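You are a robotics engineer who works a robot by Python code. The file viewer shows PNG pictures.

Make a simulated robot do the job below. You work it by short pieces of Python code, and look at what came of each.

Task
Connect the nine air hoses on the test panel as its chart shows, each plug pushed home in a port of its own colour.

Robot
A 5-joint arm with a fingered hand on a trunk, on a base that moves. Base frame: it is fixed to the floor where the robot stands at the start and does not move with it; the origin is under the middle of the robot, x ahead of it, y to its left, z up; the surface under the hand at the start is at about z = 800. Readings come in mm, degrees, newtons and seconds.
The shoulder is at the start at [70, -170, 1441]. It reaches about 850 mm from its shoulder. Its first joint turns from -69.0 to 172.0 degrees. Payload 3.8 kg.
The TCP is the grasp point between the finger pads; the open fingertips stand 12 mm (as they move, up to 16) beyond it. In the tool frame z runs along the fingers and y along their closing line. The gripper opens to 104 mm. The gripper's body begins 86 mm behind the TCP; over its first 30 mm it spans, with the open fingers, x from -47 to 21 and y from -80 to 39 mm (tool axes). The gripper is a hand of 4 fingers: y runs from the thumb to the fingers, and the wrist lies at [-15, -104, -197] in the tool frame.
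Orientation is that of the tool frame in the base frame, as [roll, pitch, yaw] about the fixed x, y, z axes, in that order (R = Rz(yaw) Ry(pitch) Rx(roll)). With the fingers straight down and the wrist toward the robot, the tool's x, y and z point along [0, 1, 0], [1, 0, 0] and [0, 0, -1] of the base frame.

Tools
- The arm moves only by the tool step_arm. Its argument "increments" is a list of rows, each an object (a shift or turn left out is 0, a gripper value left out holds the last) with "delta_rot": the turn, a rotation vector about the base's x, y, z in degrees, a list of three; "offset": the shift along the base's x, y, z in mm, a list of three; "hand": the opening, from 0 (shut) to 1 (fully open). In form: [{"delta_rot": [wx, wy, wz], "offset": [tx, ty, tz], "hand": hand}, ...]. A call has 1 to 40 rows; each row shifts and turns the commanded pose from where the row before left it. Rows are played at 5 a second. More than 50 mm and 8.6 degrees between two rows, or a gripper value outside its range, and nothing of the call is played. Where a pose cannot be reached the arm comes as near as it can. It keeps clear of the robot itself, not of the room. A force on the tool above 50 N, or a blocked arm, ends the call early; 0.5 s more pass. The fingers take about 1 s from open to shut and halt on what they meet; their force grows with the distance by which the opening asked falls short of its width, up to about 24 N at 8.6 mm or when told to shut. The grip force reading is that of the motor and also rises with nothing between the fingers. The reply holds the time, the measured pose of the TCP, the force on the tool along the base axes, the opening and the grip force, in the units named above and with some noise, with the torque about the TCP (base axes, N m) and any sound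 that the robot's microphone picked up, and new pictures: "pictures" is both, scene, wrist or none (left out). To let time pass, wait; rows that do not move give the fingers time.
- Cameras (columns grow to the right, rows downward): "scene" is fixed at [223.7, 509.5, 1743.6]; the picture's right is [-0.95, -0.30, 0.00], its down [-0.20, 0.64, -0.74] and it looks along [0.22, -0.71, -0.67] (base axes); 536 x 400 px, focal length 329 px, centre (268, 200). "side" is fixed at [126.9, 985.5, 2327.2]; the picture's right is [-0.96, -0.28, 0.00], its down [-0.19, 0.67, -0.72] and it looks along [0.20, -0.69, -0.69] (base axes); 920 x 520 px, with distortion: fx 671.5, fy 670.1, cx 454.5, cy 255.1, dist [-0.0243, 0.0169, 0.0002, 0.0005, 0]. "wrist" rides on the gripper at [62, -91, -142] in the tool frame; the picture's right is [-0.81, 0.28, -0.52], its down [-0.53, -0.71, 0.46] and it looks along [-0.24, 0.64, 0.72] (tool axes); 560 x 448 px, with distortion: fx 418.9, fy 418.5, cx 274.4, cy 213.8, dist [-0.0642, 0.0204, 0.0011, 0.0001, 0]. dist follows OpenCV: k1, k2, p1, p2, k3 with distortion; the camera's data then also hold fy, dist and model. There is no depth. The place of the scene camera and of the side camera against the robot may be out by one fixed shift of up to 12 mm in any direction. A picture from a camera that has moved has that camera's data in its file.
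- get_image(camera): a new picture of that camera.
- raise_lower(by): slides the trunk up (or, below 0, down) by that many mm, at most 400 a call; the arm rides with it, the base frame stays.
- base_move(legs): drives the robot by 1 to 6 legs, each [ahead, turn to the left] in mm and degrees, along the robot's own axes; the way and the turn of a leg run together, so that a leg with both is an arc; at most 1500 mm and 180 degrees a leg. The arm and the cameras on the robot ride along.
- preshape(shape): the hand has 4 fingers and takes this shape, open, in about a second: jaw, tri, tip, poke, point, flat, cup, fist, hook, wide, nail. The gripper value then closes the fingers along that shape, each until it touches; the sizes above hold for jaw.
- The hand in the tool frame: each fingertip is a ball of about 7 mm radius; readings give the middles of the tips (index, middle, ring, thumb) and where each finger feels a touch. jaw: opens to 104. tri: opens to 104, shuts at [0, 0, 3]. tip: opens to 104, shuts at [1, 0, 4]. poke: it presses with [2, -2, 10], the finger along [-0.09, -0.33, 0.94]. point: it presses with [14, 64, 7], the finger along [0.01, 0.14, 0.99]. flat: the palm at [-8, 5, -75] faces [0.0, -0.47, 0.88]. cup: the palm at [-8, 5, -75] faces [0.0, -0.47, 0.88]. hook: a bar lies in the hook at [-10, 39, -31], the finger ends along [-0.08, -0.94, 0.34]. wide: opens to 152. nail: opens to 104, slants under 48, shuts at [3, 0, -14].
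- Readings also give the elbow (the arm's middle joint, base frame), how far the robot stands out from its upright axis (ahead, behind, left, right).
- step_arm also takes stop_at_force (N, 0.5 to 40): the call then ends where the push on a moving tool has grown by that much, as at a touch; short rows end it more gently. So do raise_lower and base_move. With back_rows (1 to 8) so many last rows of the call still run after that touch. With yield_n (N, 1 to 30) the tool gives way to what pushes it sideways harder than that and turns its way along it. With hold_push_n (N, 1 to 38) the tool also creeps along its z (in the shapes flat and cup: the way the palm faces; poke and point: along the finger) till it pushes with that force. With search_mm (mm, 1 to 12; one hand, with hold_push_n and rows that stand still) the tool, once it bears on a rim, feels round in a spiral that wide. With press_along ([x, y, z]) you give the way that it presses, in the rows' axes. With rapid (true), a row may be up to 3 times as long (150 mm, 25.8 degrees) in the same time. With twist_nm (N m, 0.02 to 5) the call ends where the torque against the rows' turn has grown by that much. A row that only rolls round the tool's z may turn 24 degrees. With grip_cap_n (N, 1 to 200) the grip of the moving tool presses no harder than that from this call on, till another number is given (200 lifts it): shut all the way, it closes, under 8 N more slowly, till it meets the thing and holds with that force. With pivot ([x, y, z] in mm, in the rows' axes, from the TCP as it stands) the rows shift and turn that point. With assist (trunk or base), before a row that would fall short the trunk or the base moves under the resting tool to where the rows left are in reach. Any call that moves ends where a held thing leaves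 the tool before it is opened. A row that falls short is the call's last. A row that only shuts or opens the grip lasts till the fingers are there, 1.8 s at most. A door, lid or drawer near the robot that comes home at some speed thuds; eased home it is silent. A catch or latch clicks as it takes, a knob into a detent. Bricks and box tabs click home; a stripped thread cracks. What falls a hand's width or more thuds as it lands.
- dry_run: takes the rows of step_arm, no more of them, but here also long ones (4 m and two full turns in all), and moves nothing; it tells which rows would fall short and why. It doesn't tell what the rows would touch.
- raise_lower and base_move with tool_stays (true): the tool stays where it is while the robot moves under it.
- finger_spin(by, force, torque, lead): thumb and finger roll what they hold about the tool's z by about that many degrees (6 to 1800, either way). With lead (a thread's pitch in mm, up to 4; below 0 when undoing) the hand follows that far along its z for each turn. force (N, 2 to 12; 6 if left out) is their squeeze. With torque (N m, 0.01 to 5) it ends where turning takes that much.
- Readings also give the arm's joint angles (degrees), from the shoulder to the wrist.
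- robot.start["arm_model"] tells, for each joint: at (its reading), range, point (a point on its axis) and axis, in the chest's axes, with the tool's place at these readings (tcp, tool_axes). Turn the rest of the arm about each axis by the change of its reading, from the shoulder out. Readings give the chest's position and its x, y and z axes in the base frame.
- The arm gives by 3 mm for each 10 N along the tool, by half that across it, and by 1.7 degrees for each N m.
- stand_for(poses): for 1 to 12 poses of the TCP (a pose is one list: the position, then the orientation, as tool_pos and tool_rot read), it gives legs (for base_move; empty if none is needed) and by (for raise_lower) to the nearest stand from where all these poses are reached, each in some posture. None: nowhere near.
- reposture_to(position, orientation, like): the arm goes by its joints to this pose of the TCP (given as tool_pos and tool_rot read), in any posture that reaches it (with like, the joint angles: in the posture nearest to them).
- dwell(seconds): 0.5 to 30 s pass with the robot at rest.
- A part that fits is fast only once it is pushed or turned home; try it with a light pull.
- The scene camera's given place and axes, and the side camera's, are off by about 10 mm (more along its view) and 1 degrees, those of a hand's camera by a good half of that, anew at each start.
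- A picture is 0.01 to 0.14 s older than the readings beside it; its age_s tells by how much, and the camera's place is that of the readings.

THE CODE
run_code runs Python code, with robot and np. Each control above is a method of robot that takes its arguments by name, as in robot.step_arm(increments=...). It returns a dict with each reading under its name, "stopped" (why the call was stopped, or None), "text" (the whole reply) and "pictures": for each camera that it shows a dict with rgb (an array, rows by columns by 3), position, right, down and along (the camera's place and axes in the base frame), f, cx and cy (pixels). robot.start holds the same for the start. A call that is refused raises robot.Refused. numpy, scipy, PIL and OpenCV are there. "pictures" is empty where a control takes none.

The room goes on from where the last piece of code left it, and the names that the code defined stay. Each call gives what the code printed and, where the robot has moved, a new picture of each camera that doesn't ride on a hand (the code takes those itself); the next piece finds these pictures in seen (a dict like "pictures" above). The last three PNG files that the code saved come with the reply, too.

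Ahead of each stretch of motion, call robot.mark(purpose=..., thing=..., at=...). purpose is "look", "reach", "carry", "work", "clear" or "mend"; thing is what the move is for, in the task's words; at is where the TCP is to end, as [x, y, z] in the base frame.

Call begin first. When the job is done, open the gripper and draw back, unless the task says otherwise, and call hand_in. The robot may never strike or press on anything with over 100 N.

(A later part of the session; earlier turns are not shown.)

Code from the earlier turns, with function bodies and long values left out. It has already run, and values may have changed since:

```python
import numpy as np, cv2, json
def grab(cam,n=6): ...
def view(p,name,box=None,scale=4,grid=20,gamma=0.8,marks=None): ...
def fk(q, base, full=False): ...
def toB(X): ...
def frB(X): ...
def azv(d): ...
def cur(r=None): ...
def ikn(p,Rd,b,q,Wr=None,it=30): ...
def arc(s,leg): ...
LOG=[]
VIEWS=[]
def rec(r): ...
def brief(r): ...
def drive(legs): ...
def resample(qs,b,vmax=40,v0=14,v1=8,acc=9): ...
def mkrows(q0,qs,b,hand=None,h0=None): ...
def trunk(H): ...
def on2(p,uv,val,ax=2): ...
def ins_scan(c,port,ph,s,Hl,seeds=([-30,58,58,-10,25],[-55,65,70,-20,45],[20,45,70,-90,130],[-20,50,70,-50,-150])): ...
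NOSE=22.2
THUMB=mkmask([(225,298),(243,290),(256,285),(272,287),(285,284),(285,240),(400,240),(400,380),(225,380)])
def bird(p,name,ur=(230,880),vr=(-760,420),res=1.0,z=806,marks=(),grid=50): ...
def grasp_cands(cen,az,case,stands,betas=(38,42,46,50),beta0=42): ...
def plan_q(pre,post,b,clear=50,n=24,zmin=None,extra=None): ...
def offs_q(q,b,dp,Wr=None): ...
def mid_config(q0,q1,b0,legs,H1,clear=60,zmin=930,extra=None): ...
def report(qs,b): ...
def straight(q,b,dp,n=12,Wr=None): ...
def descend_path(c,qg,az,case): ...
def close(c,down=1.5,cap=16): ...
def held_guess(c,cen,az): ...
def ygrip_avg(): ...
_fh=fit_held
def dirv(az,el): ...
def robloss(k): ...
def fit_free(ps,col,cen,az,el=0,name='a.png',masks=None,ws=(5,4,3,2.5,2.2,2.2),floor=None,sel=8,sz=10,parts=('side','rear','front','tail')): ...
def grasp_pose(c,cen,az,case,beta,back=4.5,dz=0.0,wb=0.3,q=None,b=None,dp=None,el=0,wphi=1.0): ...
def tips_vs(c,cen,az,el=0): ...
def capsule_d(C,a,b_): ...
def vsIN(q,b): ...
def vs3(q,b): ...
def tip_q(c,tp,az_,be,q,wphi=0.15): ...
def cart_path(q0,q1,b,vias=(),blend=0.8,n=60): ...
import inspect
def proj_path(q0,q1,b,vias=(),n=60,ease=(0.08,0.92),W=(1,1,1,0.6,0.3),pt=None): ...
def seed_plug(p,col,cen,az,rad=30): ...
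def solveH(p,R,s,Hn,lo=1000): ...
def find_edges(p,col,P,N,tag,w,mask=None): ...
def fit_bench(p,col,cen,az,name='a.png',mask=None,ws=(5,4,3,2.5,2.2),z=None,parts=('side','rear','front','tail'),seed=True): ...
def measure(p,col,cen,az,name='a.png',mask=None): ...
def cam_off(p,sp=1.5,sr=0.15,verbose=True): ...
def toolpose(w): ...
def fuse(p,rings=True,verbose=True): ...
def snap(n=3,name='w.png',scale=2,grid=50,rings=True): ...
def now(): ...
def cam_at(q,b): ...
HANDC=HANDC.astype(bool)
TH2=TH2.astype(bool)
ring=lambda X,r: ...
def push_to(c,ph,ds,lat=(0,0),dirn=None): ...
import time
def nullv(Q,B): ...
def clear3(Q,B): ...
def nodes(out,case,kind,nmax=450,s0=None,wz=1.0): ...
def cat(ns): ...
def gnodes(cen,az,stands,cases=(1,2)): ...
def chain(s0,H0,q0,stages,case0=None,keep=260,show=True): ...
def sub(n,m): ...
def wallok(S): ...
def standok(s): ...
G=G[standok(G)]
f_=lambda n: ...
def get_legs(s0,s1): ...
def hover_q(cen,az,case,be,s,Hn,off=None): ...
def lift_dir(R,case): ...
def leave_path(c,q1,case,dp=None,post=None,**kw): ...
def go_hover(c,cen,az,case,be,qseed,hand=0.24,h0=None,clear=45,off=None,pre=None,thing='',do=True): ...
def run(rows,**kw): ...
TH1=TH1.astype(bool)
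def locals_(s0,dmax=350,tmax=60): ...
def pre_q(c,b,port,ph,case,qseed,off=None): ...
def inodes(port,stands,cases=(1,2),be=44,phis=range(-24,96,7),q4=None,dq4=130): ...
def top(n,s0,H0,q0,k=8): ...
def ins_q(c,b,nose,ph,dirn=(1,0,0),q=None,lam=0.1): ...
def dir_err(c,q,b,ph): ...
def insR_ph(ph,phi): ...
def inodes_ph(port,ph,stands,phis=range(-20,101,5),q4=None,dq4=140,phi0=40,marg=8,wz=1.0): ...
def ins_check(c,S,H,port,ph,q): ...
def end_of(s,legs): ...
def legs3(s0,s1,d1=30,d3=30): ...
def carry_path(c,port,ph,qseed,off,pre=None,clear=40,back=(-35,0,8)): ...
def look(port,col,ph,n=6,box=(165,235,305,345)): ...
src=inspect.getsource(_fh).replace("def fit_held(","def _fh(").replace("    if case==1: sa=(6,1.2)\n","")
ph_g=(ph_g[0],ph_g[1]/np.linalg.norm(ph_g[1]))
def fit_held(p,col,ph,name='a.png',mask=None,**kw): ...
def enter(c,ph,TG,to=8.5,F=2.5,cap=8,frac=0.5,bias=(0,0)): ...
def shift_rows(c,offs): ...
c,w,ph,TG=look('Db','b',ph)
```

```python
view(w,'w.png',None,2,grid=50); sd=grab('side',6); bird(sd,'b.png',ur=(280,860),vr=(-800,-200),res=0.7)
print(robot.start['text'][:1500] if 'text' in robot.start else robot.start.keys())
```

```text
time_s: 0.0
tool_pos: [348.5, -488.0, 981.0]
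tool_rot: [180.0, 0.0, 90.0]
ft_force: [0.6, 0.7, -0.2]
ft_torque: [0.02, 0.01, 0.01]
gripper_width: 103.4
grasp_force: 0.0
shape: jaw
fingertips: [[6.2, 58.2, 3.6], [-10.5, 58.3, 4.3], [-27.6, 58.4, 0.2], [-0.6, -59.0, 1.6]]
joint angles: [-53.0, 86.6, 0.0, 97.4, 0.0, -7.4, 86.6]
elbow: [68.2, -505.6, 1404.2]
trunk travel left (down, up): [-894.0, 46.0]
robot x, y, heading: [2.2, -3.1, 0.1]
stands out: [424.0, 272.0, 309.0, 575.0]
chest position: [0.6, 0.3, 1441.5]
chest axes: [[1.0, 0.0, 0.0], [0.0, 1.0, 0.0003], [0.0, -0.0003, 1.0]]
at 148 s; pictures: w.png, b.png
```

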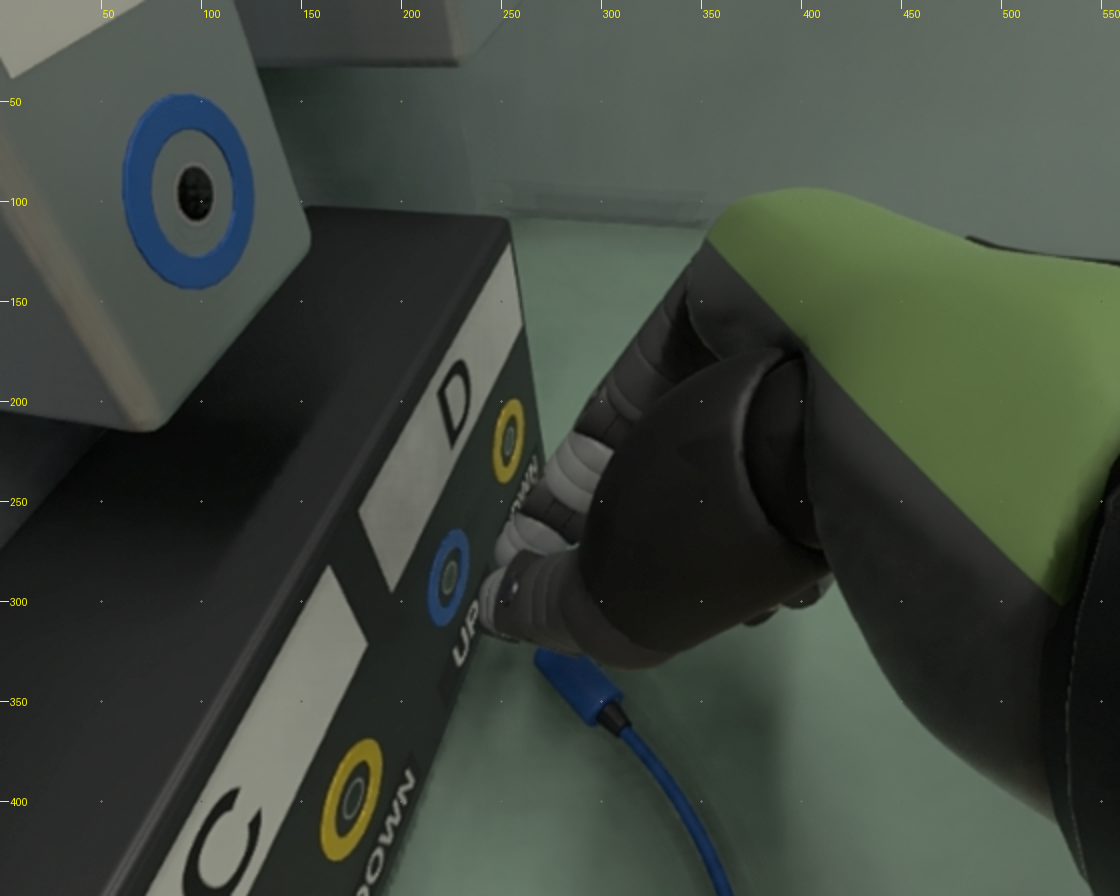

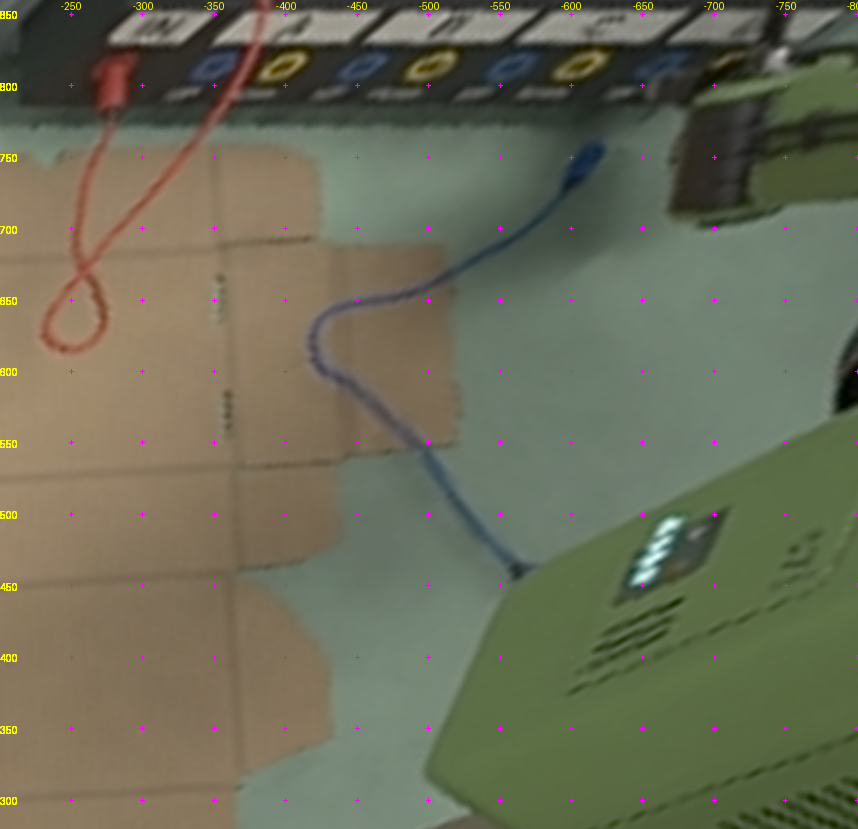

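```python
for r_ in LOG:
    if 'touch' in r_ or 'heard' in r_:
        cc=cur(r_); print(r_['time_s'],cc['p'].round(),'zdown',(-cc['R'][2]).round(2),'w',r_['gripper_width'],'g',r_['grasp_force'],'F',toB(r_['ft_force']).round(0),'tips',r_['fingertips'][0],r_['fingertips'][3],'touch',[t for t in r_.get('touch',[]) if t],r_.get('heard',''))
cenF,azF=measure(w,'b',np.array([745,-610,807.]),-35,mask=HANDC)
```

```text
12.6 [728.  52. 812.] zdown [ 0.7  -0.    0.71] w 24.8 g 0.0 F [ 0. -0.  1.] tips [-0.3, 19.4, 3.8] [0.4, -20.5, 3.1] touch [[3.3, 21.1, 12.8], [3.3, -24.5, 12.0]] 
13.3 [728.  52. 813.] zdown [ 0.7  -0.    0.71] w 10.2 g 0.1 F [ 0. -0.  1.] tips [-0.1, 12.4, 5.1] [-0.5, -15.2, 4.1] touch [[3.6, 12.9, 12.0], [0.9, -7.3, 3.4]] 
13.8 [731.  52. 813.] zdown [ 0.7  -0.01  0.71] w 6.9 g 23.7 F [0. 0. 3.] tips [3.8, 9.5, 4.1] [-1.5, -12.8, 2.1] touch [[3.4, 5.8, 6.0], [0.9, -9.1, 2.8]] 
15.0 [730.  51. 845.] zdown [ 0.7  -0.    0.71] w 6.7 g 11.0 F [-0. -0. -1.] tips [1.0, 9.0, 4.8] [0.9, -13.0, 3.7] touch [[0.5, 4.7, 5.4], [2.4, -8.7, 3.2]] 
17.8 [ 703. -224.  872.] zdown [0.52 0.62 0.59] w 7.3 g 10.5 F [-0. -0.  0.] tips [0.4, 8.7, 2.7] [2.4, -13.1, 3.1] touch [[1.7, 5.4, 4.6], [3.1, -8.2, 4.1]] 
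19.8 [ 736. -224.  875.] zdown [0.54 0.57 0.62] w 6.8 g 11.2 F [-0.  0. -0.] tips [0.4, 8.7, 2.7] [1.4, -14.2, 3.0] touch [[1.9, 5.4, 5.0], [0.8, -8.1, 4.2]] 
23.6 [ 749. -221.  875.] zdown [0.58 0.53 0.62] w 5.1 g 24.1 F [-4.  0.  1.] tips [1.6, 7.4, 4.6] [1.3, -10.9, 2.0] touch [[2.9, 5.3, 4.7], [1.9, -7.2, 3.4]] 
26.1 [ 753. -221.  874.] zdown [0.59 0.51 0.63] w 5.4 g 24.5 F [-6. -0.  8.] tips [1.6, 7.4, 4.6] [1.6, -11.6, 1.7] touch [[2.9, 3.3, 5.1], [4.0, -8.5, 3.8]] 
28.1 [ 754. -222.  874.] zdown [0.59 0.5  0.63] w 24.3 g 0.1 F [-2. -2.  0.] tips [0.2, 20.2, 4.3] [0.9, -21.2, 3.2] touch [[-5.2, -22.2, 11.2]] 
32.2 [ 749. -224.  870.] zdown [0.6  0.53 0.6 ] w 7.7 g 18.3 F [ 1. -0.  1.] tips [1.3, 8.5, 4.0] [-0.7, -13.8, 3.0] touch [[0.8, 4.2, 4.0], [0.0, -10.4, 3.2]] 
34.4 [ 753. -224.  870.] zdown [0.61 0.5  0.61] w 9.0 g 17.8 F [-11.   0.   2.] tips [1.4, 8.1, 3.1] [0.8, -14.8, 3.4] touch [[0.7, 3.5, 2.5], [1.1, -10.0, 3.1]] snap
35.7 [ 750. -225.  870.] zdown [0.6  0.53 0.6 ] w 7.7 g 18.1 F [ 3. -1.  1.] tips [0.8, 9.1, 3.9] [-1.5, -15.4, 2.6] touch [[1.4, 5.4, 2.1], [-1.5, -8.7, 3.3]] 
53.9 [721.  65. 813.] zdown [-0.71 -0.    0.7 ] w 25.0 g 0.0 F [0. 1. 2.] tips [0.0, 21.0, 3.7] [1.6, -20.7, 3.7] touch [[-6.2, 21.5, 10.9], [-5.1, -22.5, 12.1]] 
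55.4 [721.  67. 811.] zdown [-0.71 -0.    0.7 ] w 10.3 g 16.5 F [0. 1. 4.] tips [1.0, 11.3, 3.9] [0.7, -10.6, 2.4] touch [[-0.1, 7.5, 3.9], [0.3, -6.3, 3.8]] 
58.9 [ 704. -227.  990.] zdown [-0.7   0.13  0.7 ] w 9.3 g 7.3 F [ 0. -0.  0.] tips [1.0, 11.3, 3.9] [0.1, -12.2, 2.9] touch [[0.0, 6.3, 5.0], [-0.6, -5.7, 4.1]] 
62.0 [ 732. -227.  993.] zdown [-0.7   0.12  0.71] w 11.6 g 7.0 F [-1. -0. -1.] tips [0.0, 11.7, 3.2] [0.9, -10.4, 1.9] touch [[0.3, 7.6, 5.0], [0.0, -5.0, 4.6]] 
78.8 [ 745. -243.  817.] zdown [-0.71 -0.14  0.69] w 1.8 g 0.0 F [0. 0. 1.] tips [0.2, 9.7, 4.1] [0.2, -8.7, 2.7] touch [[-6.1, -10.8, 10.8]] 
100.1 [ 701. -356.  814.] zdown [0.73 0.   0.68] w 7.7 g 16.0 F [ 1. -1.  6.] tips [1.6, 10.6, 4.3] [0.0, -13.2, 3.1] touch [[2.8, 7.5, 7.0], [1.3, -8.3, 3.4]] 
105.5 [ 699. -227.  976.] zdown [0.08 1.   0.02] w 9.0 g 7.9 F [-0.  1.  0.] tips [0.6, 9.8, 3.7] [0.9, -14.1, 2.1] touch [[1.0, 5.5, 4.1], [1.0, -7.5, 4.4]] 
107.6 [ 733. -223.  987.] zdown [-0.04  1.    0.06] w 9.0 g 6.9 F [ 0.  0. -0.] tips [0.6, 9.8, 3.7] [0.3, -14.2, 1.9] touch [[2.0, 5.1, 3.4], [1.1, -8.2, 3.9]] 
110.1 [ 739. -224.  987.] zdown [-0.02  1.    0.06] w 9.0 g 10.0 F [-1. -0. -1.] tips [0.6, 9.8, 3.7] [-0.8, -14.3, 1.8] touch [[0.9, 4.3, 3.7], [0.8, -7.8, 2.9]] 
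112.4 [ 750. -222.  985.] zdown [-0.01  1.    0.08] w 7.7 g 18.1 F [-12.   1.  -2.] tips [2.4, 9.5, 4.3] [3.0, -11.6, 2.4] touch [[2.5, 6.6, 4.2], [2.9, -7.0, 2.3]] snap
113.8 [ 747. -222.  986.] zdown [-0.01  1.    0.07] w 6.6 g 18.1 F [ 3. -1.  0.] tips [2.4, 9.5, 4.3] [-0.1, -11.9, 1.4] touch [[2.1, 6.1, 3.4], [1.7, -7.2, 2.8]] 
132.3 [ 454. -516.  813.] zdown [-0.66 -0.    0.75] w 26.8 g 0.1 F [ 0. -1.  0.] tips [0.5, 19.4, 3.5] [-0.2, -19.8, 2.8] touch [[-4.2, -21.7, 10.8]] 
133.8 [ 455. -515.  811.] zdown [-0.66  0.    0.75] w 7.8 g 15.9 F [-1.  1.  3.] tips [1.7, 9.7, 3.9] [1.4, -13.1, 3.2] touch [[2.0, 5.3, 5.0], [0.1, -8.9, 5.4]] 
136.0 [ 414. -561.  895.] zdown [-0.7   0.07  0.71] w 7.0 g 6.8 F [-0.  0.  1.] tips [1.1, 9.2, 3.7] [1.6, -13.1, 2.9] touch [[0.1, 6.0, 5.0], [-0.4, -7.8, 4.7]] 
139.6 [ 579. -360.  894.] zdown [-0.7   0.07  0.71] w 7.0 g 7.5 F [-0. -0.  0.] tips [1.1, 9.2, 3.7] [1.6, -13.1, 2.9] touch [[0.1, 5.4, 5.4], [0.6, -8.0, 5.0]] 
142.6 [ 730. -594.  877.] zdown [-0.64  0.08  0.77] w 7.1 g 7.0 F [-1. -0. -0.] tips [0.9, 8.9, 4.1] [2.4, -13.1, 3.0] touch [[0.9, 5.4, 5.3], [1.1, -7.6, 4.4]] 
144.6 [ 736. -596.  880.] zdown [-0.63  0.08  0.77] w 7.8 g 4.4 F [-1.  0.  0.] tips [1.9, 10.0, 4.1] [1.1, -12.8, 3.0] touch [[0.0, 4.8, 4.5], [-0.2, -7.7, 5.5]] 
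146.6 [ 740. -595.  878.] zdown [-0.62 -0.02  0.78] w 5.8 g 7.0 F [-2.  1. -0.] tips [0.6, 9.7, 3.8] [2.0, -13.0, 3.2] touch [[-0.5, 4.5, 5.1], [0.0, -7.9, 5.3]] 
bench fit [ 745.1 -607.4  -36.2   -0.1] n 37 rms 0.27 {'tside': 0.04, 'junc': -0.2, 'tbase': -0.3, 'side': 0.07, 'rear': -0.32}
at 148 s; pictures: a.png
```

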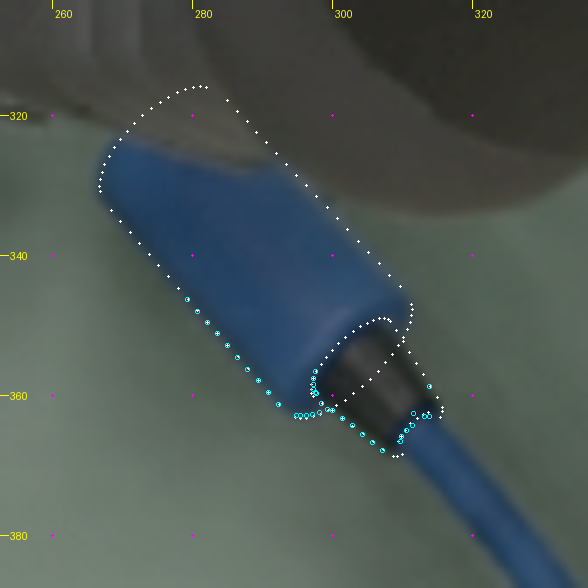

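```python
def gnodes(cen,az,stands,cases=(1,2),b2=(31,34,37,41),b1=(42,45,48),pen1=1.5):
    ns=[]
    for cs in cases:
        out=grasp_cands(np.array(cen,float),az,cs,stands,betas=b2 if cs==2 else b1,beta0=32 if cs==2 else 42)
        out=[(*o[:4],o[4]+(0.07*(o[3]-31) if cs==2 else pen1)) for o in out]
        for sg in(1,-1): ns.append(nodes([o for o in out if o[2][4]*sg>0],cs,'grasp'))
    ns=[n for n in ns if n is not None]
    return cat(ns) if ns else None
c=now(); s0=c['b'][:3]; ST=np.r_[locals_(s0,400,70),G[(G[:,1]<150)][::2]]; t0=time.time()
nF=gnodes(cenF,azF,ST,(2,)); nDb=inodes('Db',ST,(2,),be=34); print(len(nF['S']),len(nDb['S']),time.time()-t0)
js=top(nF,s0,c['b'][3],c['q'],8)
res=chain(s0,c['b'][3],c['q'],[nF,nDb])
```

```text
426 1546 8.262439727783203
260 3.7 case 2 [  73. -241.   25.] 1348.0 [ -4.  41.  53.   9. -24.] x 31 cs 0.68 cl 15.0 247.0 null [ 0.12 -0.04 -0.04  0.26  0.72  0.65] legs [-62. -33. -12.  -7.]
258 3.79 case 2 [  56. -258.   25.] 1308.0 [ -6.  44.  64.  -0. -21.] x 31 cs 0.62 cl 15.0 247.0 null [ 0.11 -0.03 -0.02  0.21  0.8   0.56] legs [-83. -33. -17.  -7.]
274 3.86 case 2 [   9. -316.   30.] 1356.0 [  8.  37.  42.   8. -30.] x 31 cs 0.83 cl 15.0 247.0 null [ 0.1  -0.05 -0.03  0.29  0.66  0.69] legs [-87. -17. -88. -18.]
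255 3.9 case 2 [  50. -275.   25.] 1276.0 [ -8.  47.  73.  -8. -18.] x 31 cs 0.6 cl 15.0 247.0 null [ 0.11 -0.01 -0.01  0.18  0.86  0.48] legs [-80. -20. -36. -20.]
281 3.92 case 2 [  42. -280.   30.] 1348.0 [ -3.  42.  52.   5. -19.] x 34 cs 0.89 cl 16.0 249.0 null [ 0.11 -0.04 -0.03  0.25  0.78  0.58] legs [-89. -25. -36. -10.]
272 3.92 case 2 [ 125. -189.   20.] 1332.0 [-11.  45.  60.  10. -21.] x 31 cs 0.78 cl 15.0 247.0 null [ 0.13 -0.04 -0.06  0.24  0.74  0.62] legs [ -0. -42.  -0.  -3.]
248 3.99 case 2 [   0. -350.   30.] 1244.0 [ -3.  46.  76. -19. -18.] x 31 cs 0.48 cl 16.0 248.0 null [ 0.09 -0.01  0.02  0.17  0.87  0.46] legs [-151.  -17.  -56.  -19.]
265 4.0 case 2 [ 107. -205.   20.] 1300.0 [-12.  47.  69.   3. -18.] x 31 cs 0.75 cl 15.0 247.0 null [ 0.13 -0.03 -0.04  0.2   0.82  0.54] legs [-23. -42.  -2.  -3.]
total 5.3
  grasp case 2 [  73. -241.   25.] 1348.0 [ -4.  41.  53.   9. -24.] x 31 cost 0.68 cl 15.0 247.0 null [ 0.12 -0.04 -0.04  0.26  0.72  0.65] legs [-70. -38.  -5.  -2.]
  ins case 2 [  73. -241.   25.] 1388.0 [   0.   37.   68.  -39. -104.] x 74 cost 0.89 cl 41.0 210.0 null [-0.02  0.05 -0.05 -0.67 -0.63 -0.39] legs [0. 0. 0. 0.]
at 148 s; pictures: none, as the robot has not moved
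```

```python
S1=arc(s0,(-74,-40)); legs=[(-74,-40)]; print(S1)
H1,qg,qh=hover_q(cenF,azF,2,32,S1,1348,off=azv(azF)*-22+[0,0,36]); print(H1,qg.round(),qh.round(),[float(x[0].round()) for x in clear3(qh,np.r_[S1,H1])])
s=straight(c['q'],c['b'],[-30,0,8]); qm=mid_config(s[-1],qh,c['b'],legs,H1,zmin=960)
path=np.r_[s,plan_q([s[-1],s[-1]+(s[-1]-s[0])],[qm],c['b'],clear=50)]; qs=resample(path,c['b'],v0=10); report(qs,c['b'])
b1=np.r_[S1,H1]; p2=plan_q([qm],[qh],b1); report(resample(p2,b1),b1)
```

```text
[  74.132 -240.096   25.229]
1334.0 [ -6.  43.  57.   6. -21.] [-16.  50.  74.  -4. -12.] [42.0, 237.0, 154.0, 259.0]
mid [-58.  56. 111. -77. -96.] clear 60.0 254.0 hand [ 685. -333.  960.] [ 565. -567.  960.] [ 410. -710.  960.]
rows 14 env [ 8 20 39 47 50 51 51 50 50 53 57 59 60 60] self 252.0
  path [[739, -595, 883], [708, -592, 890], [696, -543, 887], [695, -489, 893], [695, -429, 915], [688, -367, 945], [685, -338, 958]] [ 685. -333.  960.]
rows 23 env [39 47 54 58 61 63 61 58 56 54 53 53 53 52 51 48 44 40 36 32 29 26 25] self 256.0
  path [[422, -708, 868], [493, -689, 893], [554, -668, 894], [602, -650, 886], [643, -633, 877], [678, -615, 867], [707, -598, 856], [721, -590, 848]] [ 722. -590.  847.]
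at 148 s; pictures: none, as the robot has not moved
```

```python
robot.mark(purpose='mend',thing='fallen plug of the blue hose',at=list(frB(cenF)))
r=run(mkrows(c['q'],qs,c['b'])); r=drive(legs)
r=rec(robot.preshape(shape='nail')); brief(r); print(r['fingertips']); c=now()
b1=np.r_[c['b'][:3],H1]; qh2=offs_q(qh,b1,[-25,0,10])
path=plan_q([c['q']],[qh2],c['b'],clear=50); qs=resample(path,c['b']); report(qs,c['b'])
for H in(c['b'][3],H1+40,H1): print([float(x[0].round()) for x in clear3(qh2,np.r_[b1[:3],H])])
```

```text
t 151.5 stopped: None | p [ 684.6 -332.9  959.8] q [-57.9  56.2 111.  -77.4 -96. ] b [ 125.2 -188.5   65.2 1432.1] | F [-0.9 -0.3 -0.1] w 0.3 g 6.3 | fk err [ 0.3  0.1 -0.4] [-0.1  0.  -0. ]
    {"joints allow a turn about the tool's z of": [0.0, 0.0]}
t 153.9 stopped: None | p [ 408.8 -711.5  959.8] q [-58.   56.3 110.9 -77.3 -96. ] b [  75.8 -239.8   25.1 1431.2] | F [ 0.9 -0.5 -0.6] w 0.3 g 5.5 | fk err [-1.3 -0.1  0.5] [ 0.1 -0.1 -0. ]
t 154.8 stopped: None | p [ 408.3 -711.6  959.7] q [-58.   56.3 110.9 -77.3 -96. ] b [  74.8 -240.2   25.1 1432.2] | F [ 0.2 -0.4  0.5] w 93.7 g 0.1 | fk err [-1.1  0.  -0.6] [ 0.1 -0.1 -0.1]
[[0.3, 54.0, 3.9], [-9.5, -4.8, -48.5], [-25.0, -7.4, -55.9], [-0.1, -57.1, 2.9]]
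rows 22 env [131 128 125 121 120 119 116 114 113 113 114 115 118 120 118 104  90  77  66  58  52  50] self 256.0
  path [[415, -710, 959], [455, -696, 950], [505, -679, 943], [553, -660, 938], [599, -640, 938], [643, -620, 942], [681, -600, 950], [697, -591, 955]] [ 697. -591.  955.]
[67.0, 259.0, 178.0, 279.0]
[67.0, 245.0, 178.0, 279.0]
[59.0, 240.0, 177.0, 279.0]
at 155 s; pictures: scene, side
```

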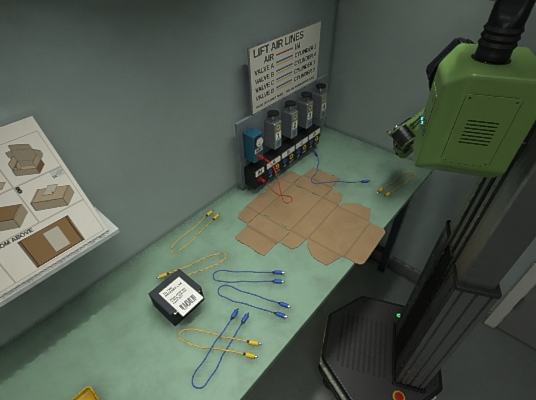

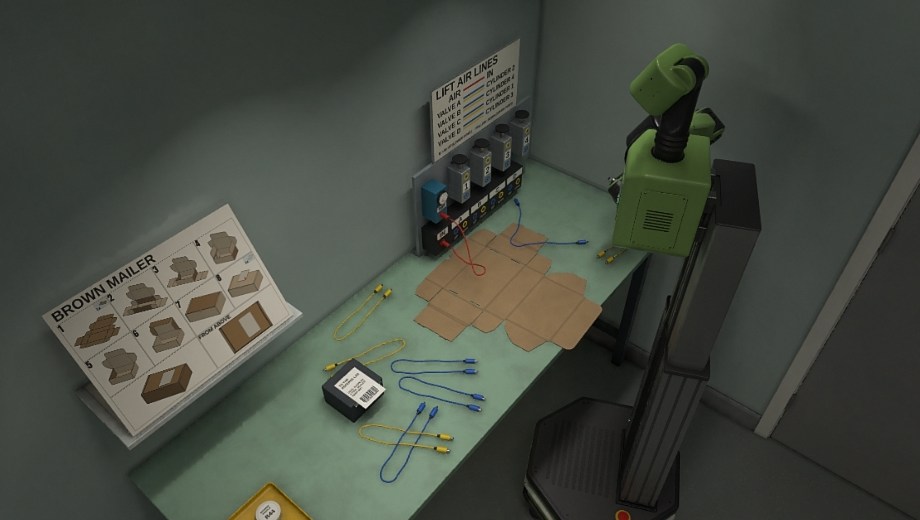

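```python
r=run(mkrows(c['q'],qs,c['b'],0.11,0.9)); print(r['fingertips']); w=snap(name='w.png'); c=now()
view(w,'a.png',(200,190,380,370),5)
sd=grab('side',8); view(sd,'b.png',(500,160,580,230),11,grid=10)
```

```text
t 161.7 stopped: None | p [ 695.9 -591.3  953.1] q [-23.4  55.2  81.3  -8.1  -4.6] b [  74.9 -240.3   25.1 1432.1] | F [-0.5  0.2 -0.2] w 11.6 g 0.1 | fk err [-1.3 -0.8 -2. ] [-0.1  0.   0. ]
    {"joints allow a turn about the tool's z of": [0.0, 0.0]}
[[3.4, 13.6, -13.0], [-9.0, -4.1, -47.2], [-25.0, -7.4, -55.9], [1.7, -14.7, -15.3]]
rings ['By', 'Cb', 'Cy', 'Db', 'Dy', '2b', '2y'] [ 1.35  0.35 -0.45  0.3  -0.01  0.14] max res 0.5
at 162 s; pictures: scene, side, w.png, a.png, b.png
```

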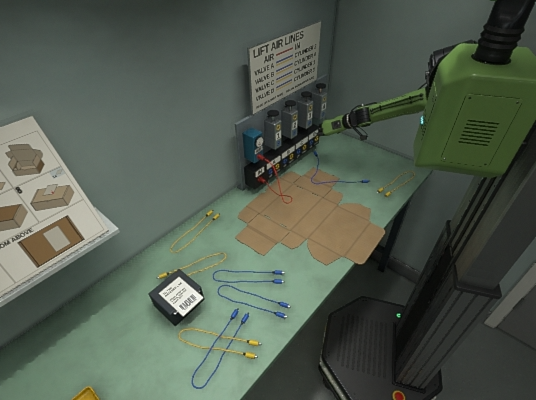

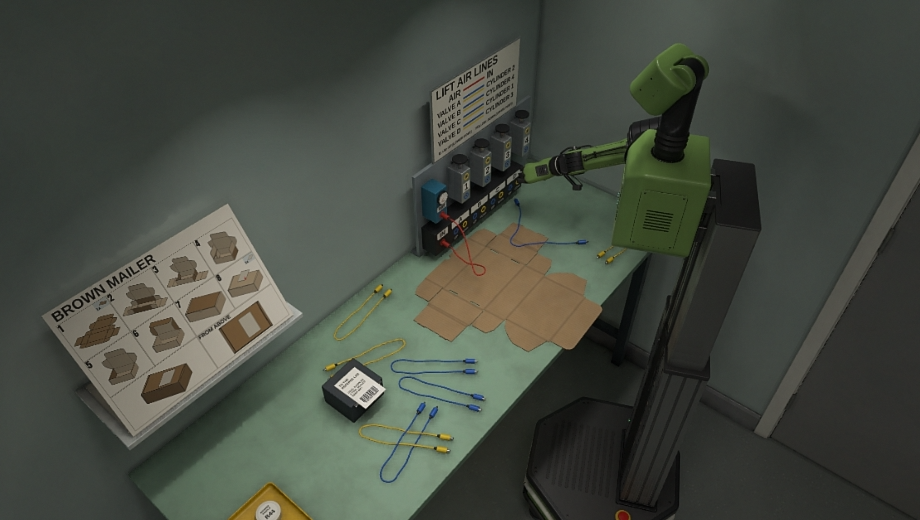

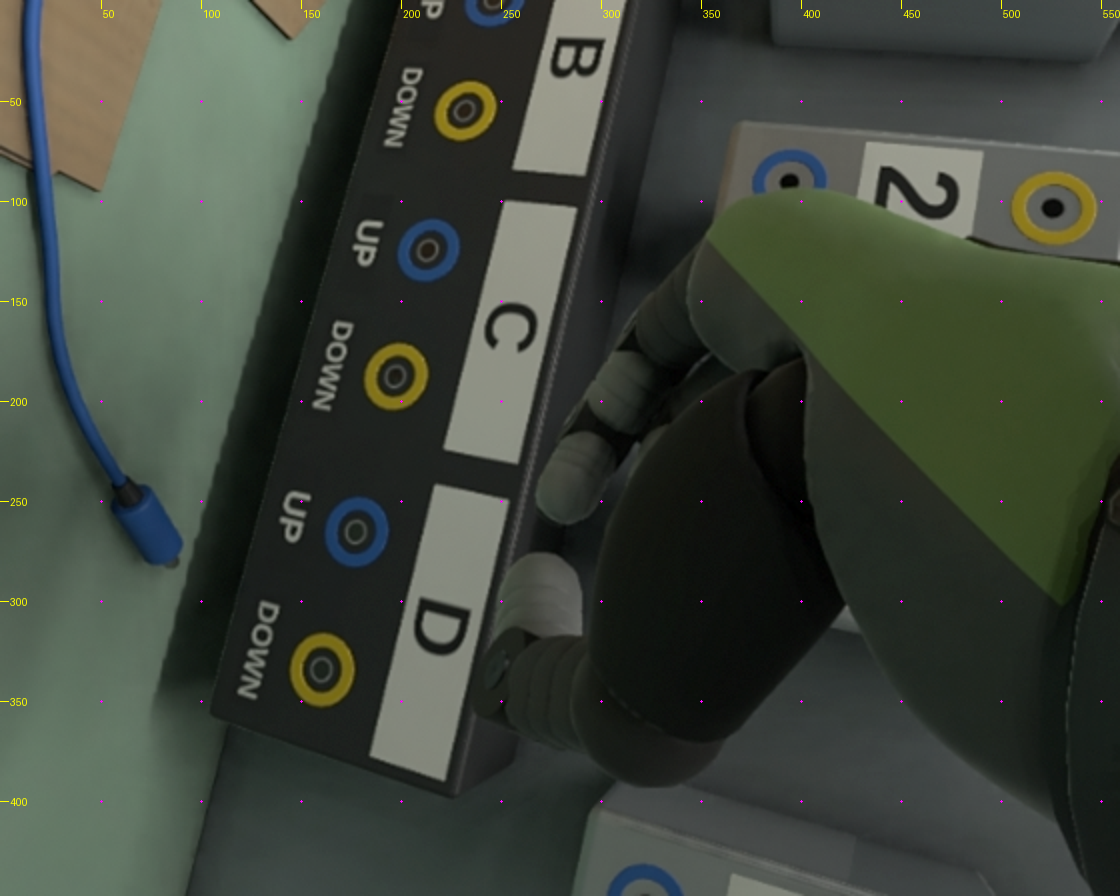

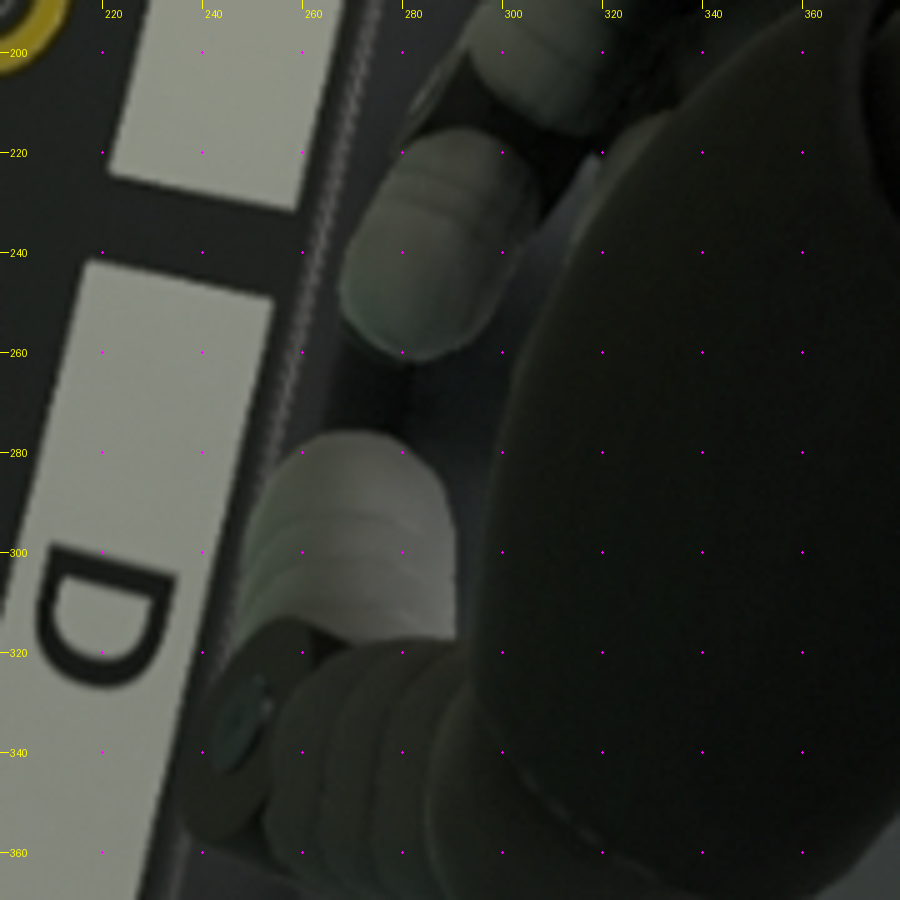

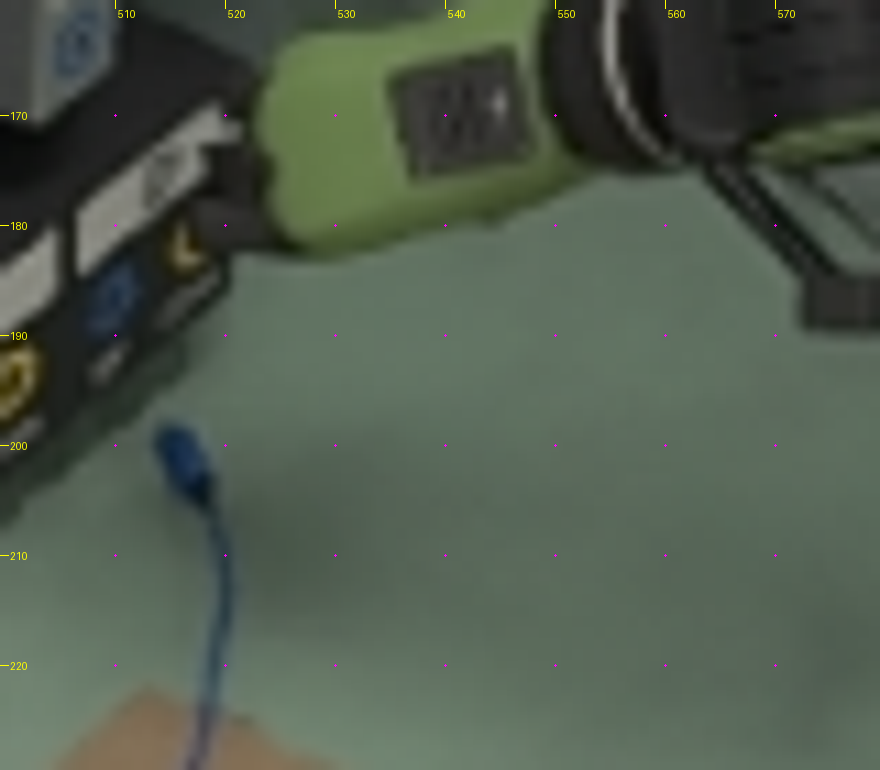

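```python
cenF,azF=measure(w,'b',cenF,azF,mask=None,name=None)
r=rec(robot.preshape(shape='tip')); c=now()
H1,qg,qh=hover_q(cenF,azF,2,32,c['b'],1340,off=azv(azF)*-22+[0,0,36]); print(H1,qg.round())
trunk(H1); w=snap(name='w.png'); c=now(); cen,az=measure(w,'b',cenF,azF,mask=None)
x=fit_free([VIEWS[-2],w],'b',cen,az,0,name=None,sel=1,sz=3)
```

```text
bench fit [ 746.4 -607.   -36.    -0.1] n 100 rms 0.38 {'front': 0.3, 'tside': 0.12, 'junc': -0.49, 'tbase': -0.35, 'side': -0.1, 'rear': 0.02}
1327.0 [ -7.  44.  59.   5. -20.]
t 164.5 stopped: None | p [ 696.3 -591.1  849.9] q [-23.4  55.2  81.2  -8.1  -4.7] b [  73.5 -239.9   25.1 1327.7] | F [-0.2  0.   0.4] w 101.9 g 0.0 | fk err [ 0.6 -0.1 -0.5] [-0.   0.1 -0.1]
rings ['By', 'Dy'] [ 1.33  0.79 -0.36  0.26  0.02  0.03] max res 0.1
bench fit [ 748.1 -606.9  -37.1   -0.1] n 102 rms 0.56 {'front': 0.32, 'tside': 0.08, 'junc': -0.22, 'tbase': -0.35, 'side': -0.28, 'rear': -0.25}
free fit [ 744.8 -606.7  808.5  -36.8    1.1   -0.2] n [100, 102] rms 0.43
at 164 s; pictures: scene, side, w.png, a.png
```

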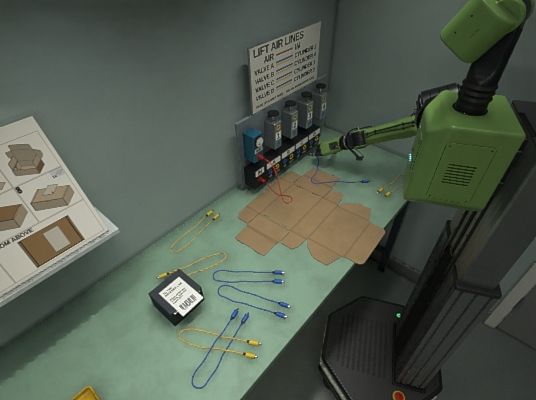

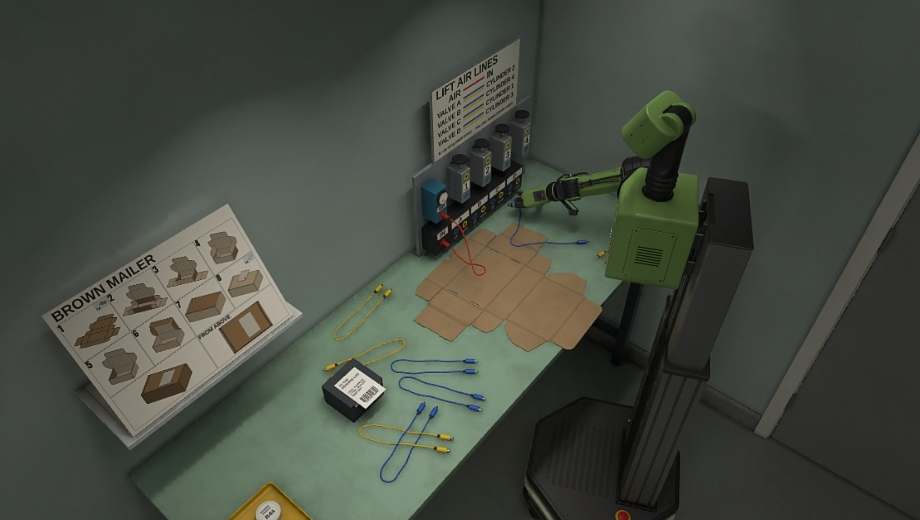

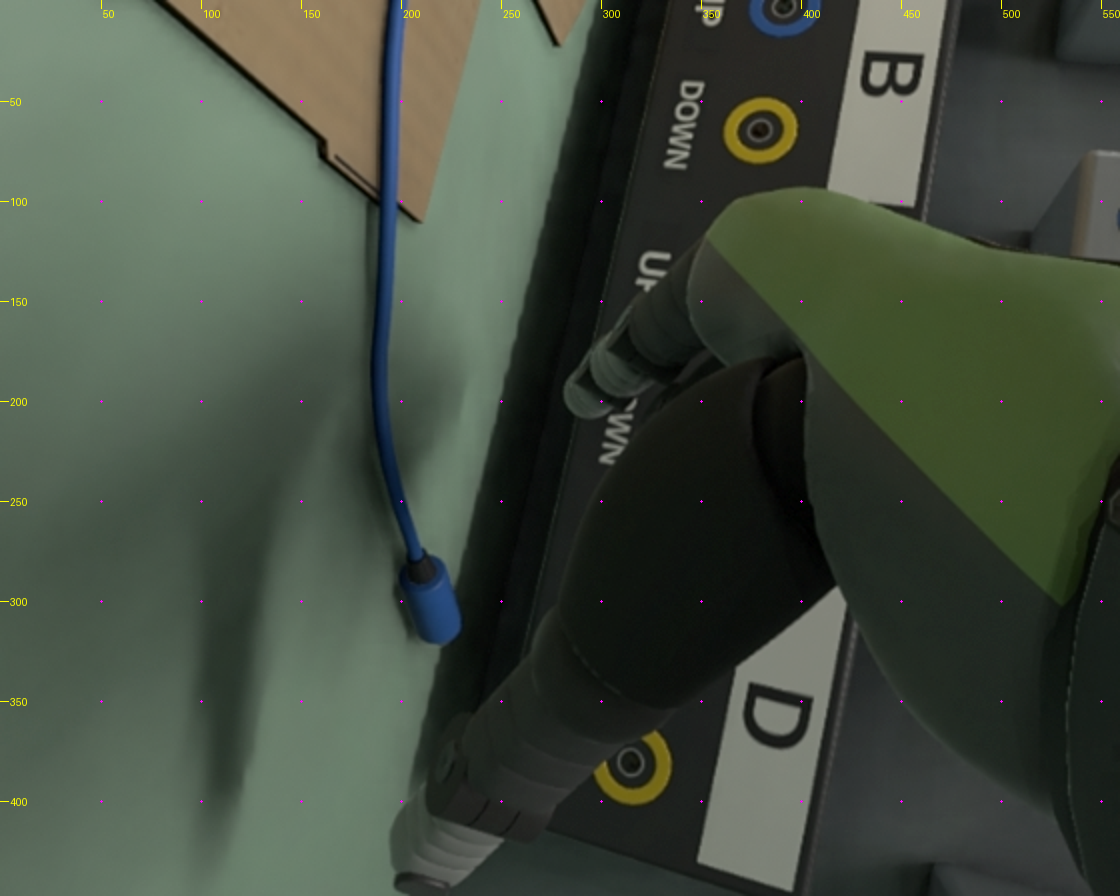

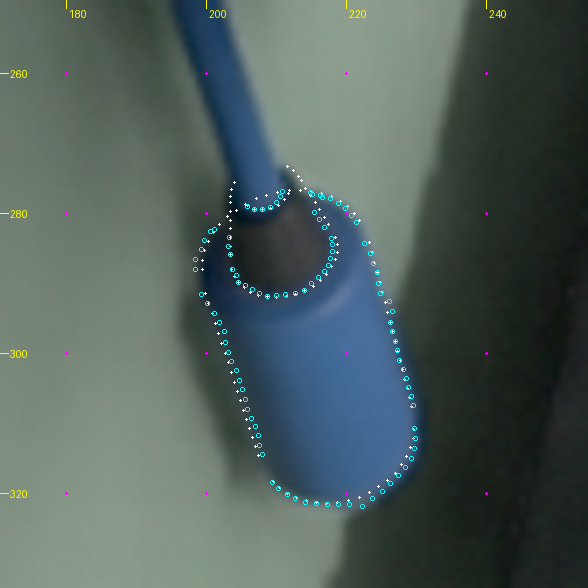

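```python
def descend(c,cen,az,case,beta,el=0,hand=None,back=4.5,dz=-0.8,wphi=1.0,F=3,v0=10,wb=0.3):
    qg,info=grasp_pose(c,cen,az,case,beta,back=back,dz=dz,el=el,wphi=wphi,wb=wb); print(info,[float(x[0].round()) for x in clear3(qg,c['b'])])
    assert info['e']<0.5 and abs(info['phi'])<3 and abs(info['yaw'])<4
    qs=resample(descend_path(c,qg,az,case),c['b'],vmax=18,v0=v0,v1=2.5,acc=3.5)
    r=run(mkrows(c['q'],qs,c['b'],hand),stop_at_force=F); w=snap(name=None); c=now(); return c,w
cen=np.array([745.2,-606.9,808.]); az=-36.6
c,w=descend(c,cen,az,2,32,hand=0.24,back=4,v0=3)
x=fit_free([w],'b',cen,az,0,name='a.png',masks=[THUMB],sel=1,sz=0.7); tips_vs(c,x[0],x[1]); tips_vs(c,cen,az)
view(w,'w.png',(170,190,350,370),4)
```

```text
{'e': 0.0, 'beta': 32.6, 'phi': -0.0, 'yaw': -0.1} [12.0, 249.0, 110.0, 235.0]
t 167.7 stopped: None | p [ 738.5 -603.6  811.2] q [ -7.2  43.7  59.2   4.6 -19.5] b [  73.8 -240.2   25.1 1327.7] | F [ 0.1  0.6 -0.2] w 23.9 g 0.0 | fk err [ 0.5 -0.   0.2] [0.1 0.1 0. ]
    {"joints allow a turn about the tool's z of": [0.0, 0.0]}
rings ['Cb', 'Dy'] [ 2.28  0.95 -0.01  0.16  0.01  0.07] max res 0.1
free fit [ 748.  -606.2  807.7  -34.1   -0.1   -0.1] n [65] rms 0.65
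tips against plug: along -5.8 side -1.5 up 0.3
tips against plug: along -3.8 side 0.5 up -0.0
at 168 s; pictures: scene, side, a.png, w.png
```

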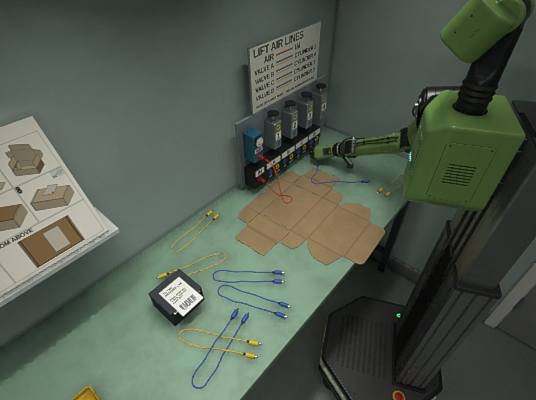

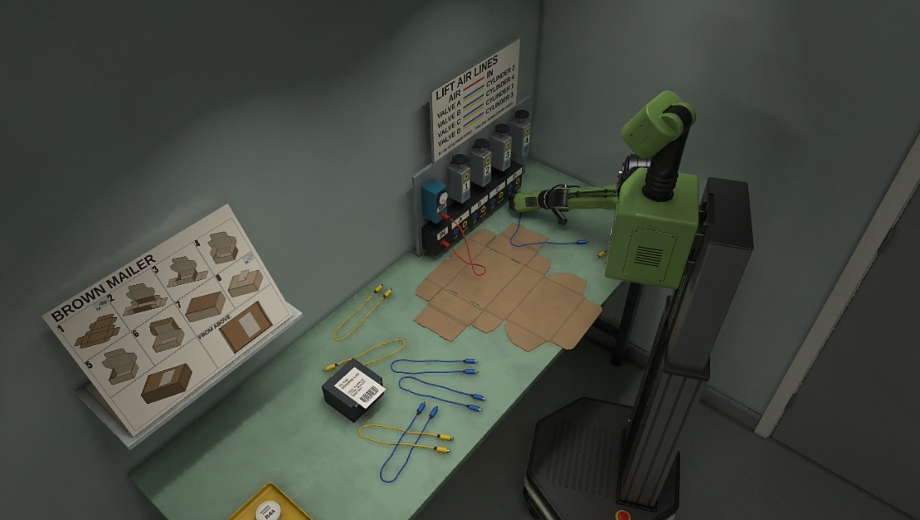

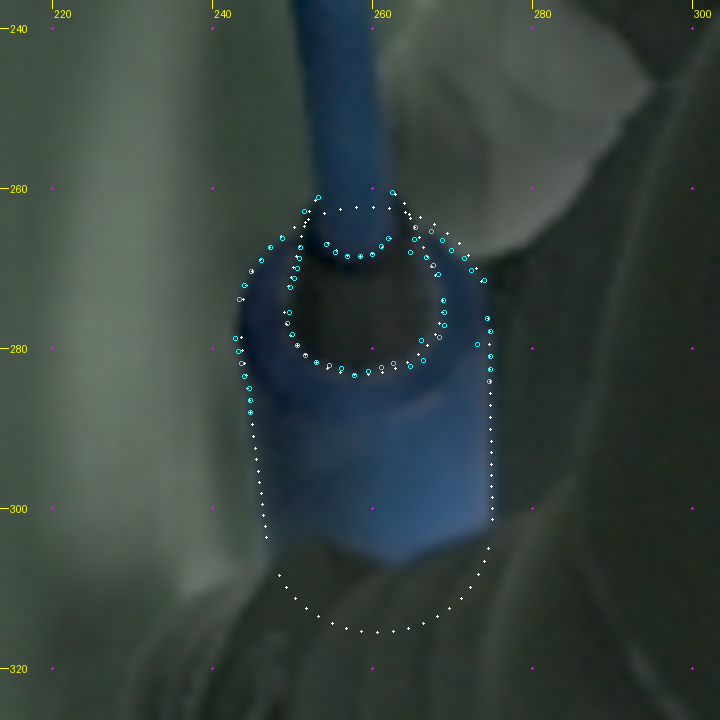

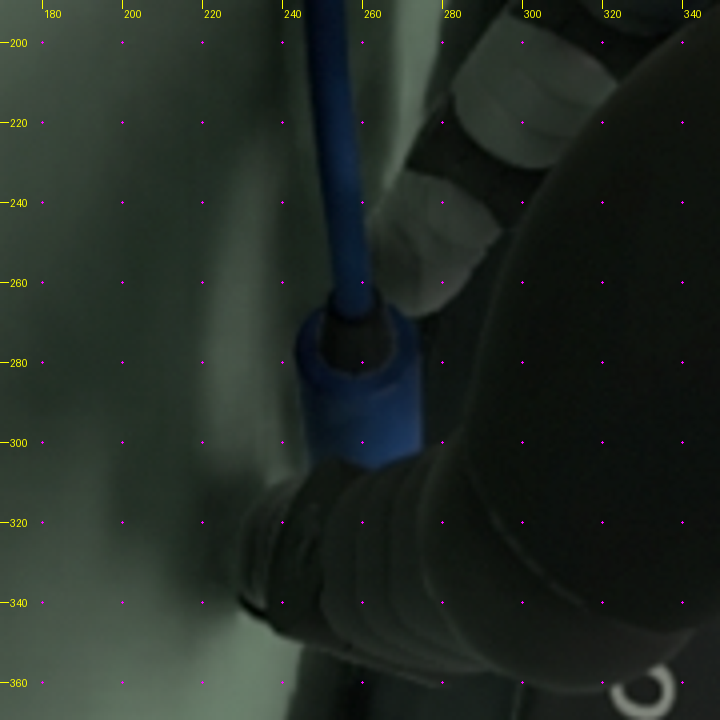

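```python
def fit_held(p,col,ph,name='a.png',mask=None,**kw):
    kw.setdefault('ygrip',-1.1); case=1 if ph[1][0]>0 else 2
    d=ph[1].copy(); pin=ph[0]-(NOSE+5)*d; d[1]=np.sin(np.radians(-1.8)); d/=np.linalg.norm(d); ph=(pin+(NOSE+5)*d,d); kw.setdefault('sa',(1.5,8) if case==1 else (0.8,6))
    return _fh(p,col,ph,name=name,mask=(TH1 if case==1 else TH2) if mask is None else mask,**kw)
g=held_guess(c,np.array([746.3,-606.7,807.8]),az); print(g,np.degrees(np.arctan2(g[1][0],g[1][2])))
c,w=close(c,down=1.3,cap=12); ph=fit_held(w,'b',g); ph_=fit_held(w,'b',g,name=None,sa=(6,6))
ins_scan(c,'Db',ph,c['b'],[c['b'][3],1380],seeds=([0,37,68,-39,-104],))
```

```text
(array([-13.727,  -0.076,  26.234]), array([-0.541, -0.004,  0.841])) -32.73475027664786
t 169.2 stopped: None | p [ 739.4 -604.2  809.3] q [ -6.8  43.5  58.5   5.  -19.8] b [  73.6 -239.7   25.1 1327.7] | F [-0.4 -0.2  2.1] w 11.4 g 9.4 | fk err [ 0.8 -0.3 -0.6] [ 0.1 -0.1  0.1]
    {'mean force': [0.41, 0.03, 1.9], 'touch': [[0.6, 9.0, 5.4], None, None, [0.0, -6.4, 2.9]], "joints allow a turn about the tool's z of": [0.0, 0.0]}
   tips [1.6, 11.2, 4.3] [0.0, -11.8, 2.3]
rings ['Cb', 'Dy'] [ 2.1   0.87  0.2   0.21 -0.    0.07] max res 0.1
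held n 69 rms 0.48 dr -0.1 | ahead 1.5 low -1.7 y -1.1 beta -32.4 yaw -1.7 nose [-13.4  -1.8  22.7]
held n 69 rms 0.48 dr -0.1 | ahead 1.4 low -1.7 y -1.1 beta -32.4 yaw -1.5 nose [-13.3  -1.7  22.7]
Db [  74. -240.   25. 1328.] [  -3.   41.   80.  -50. -107.] err 0.0 0.0 phi 80.0 81.2 81.5 [-0.01  0.06 -0.06 -0.68 -0.64 -0.35] 29 ('panel', 0) 161
Db [  74. -240.   25. 1380.] [  -0.   37.   68.  -40. -108.] err 0.0 0.0 phi 75.6 77.2 77.6 [-0.02  0.06 -0.05 -0.68 -0.62 -0.38] 29 ('panel', 0) 172
at 169 s; pictures: scene, side, a.png
```

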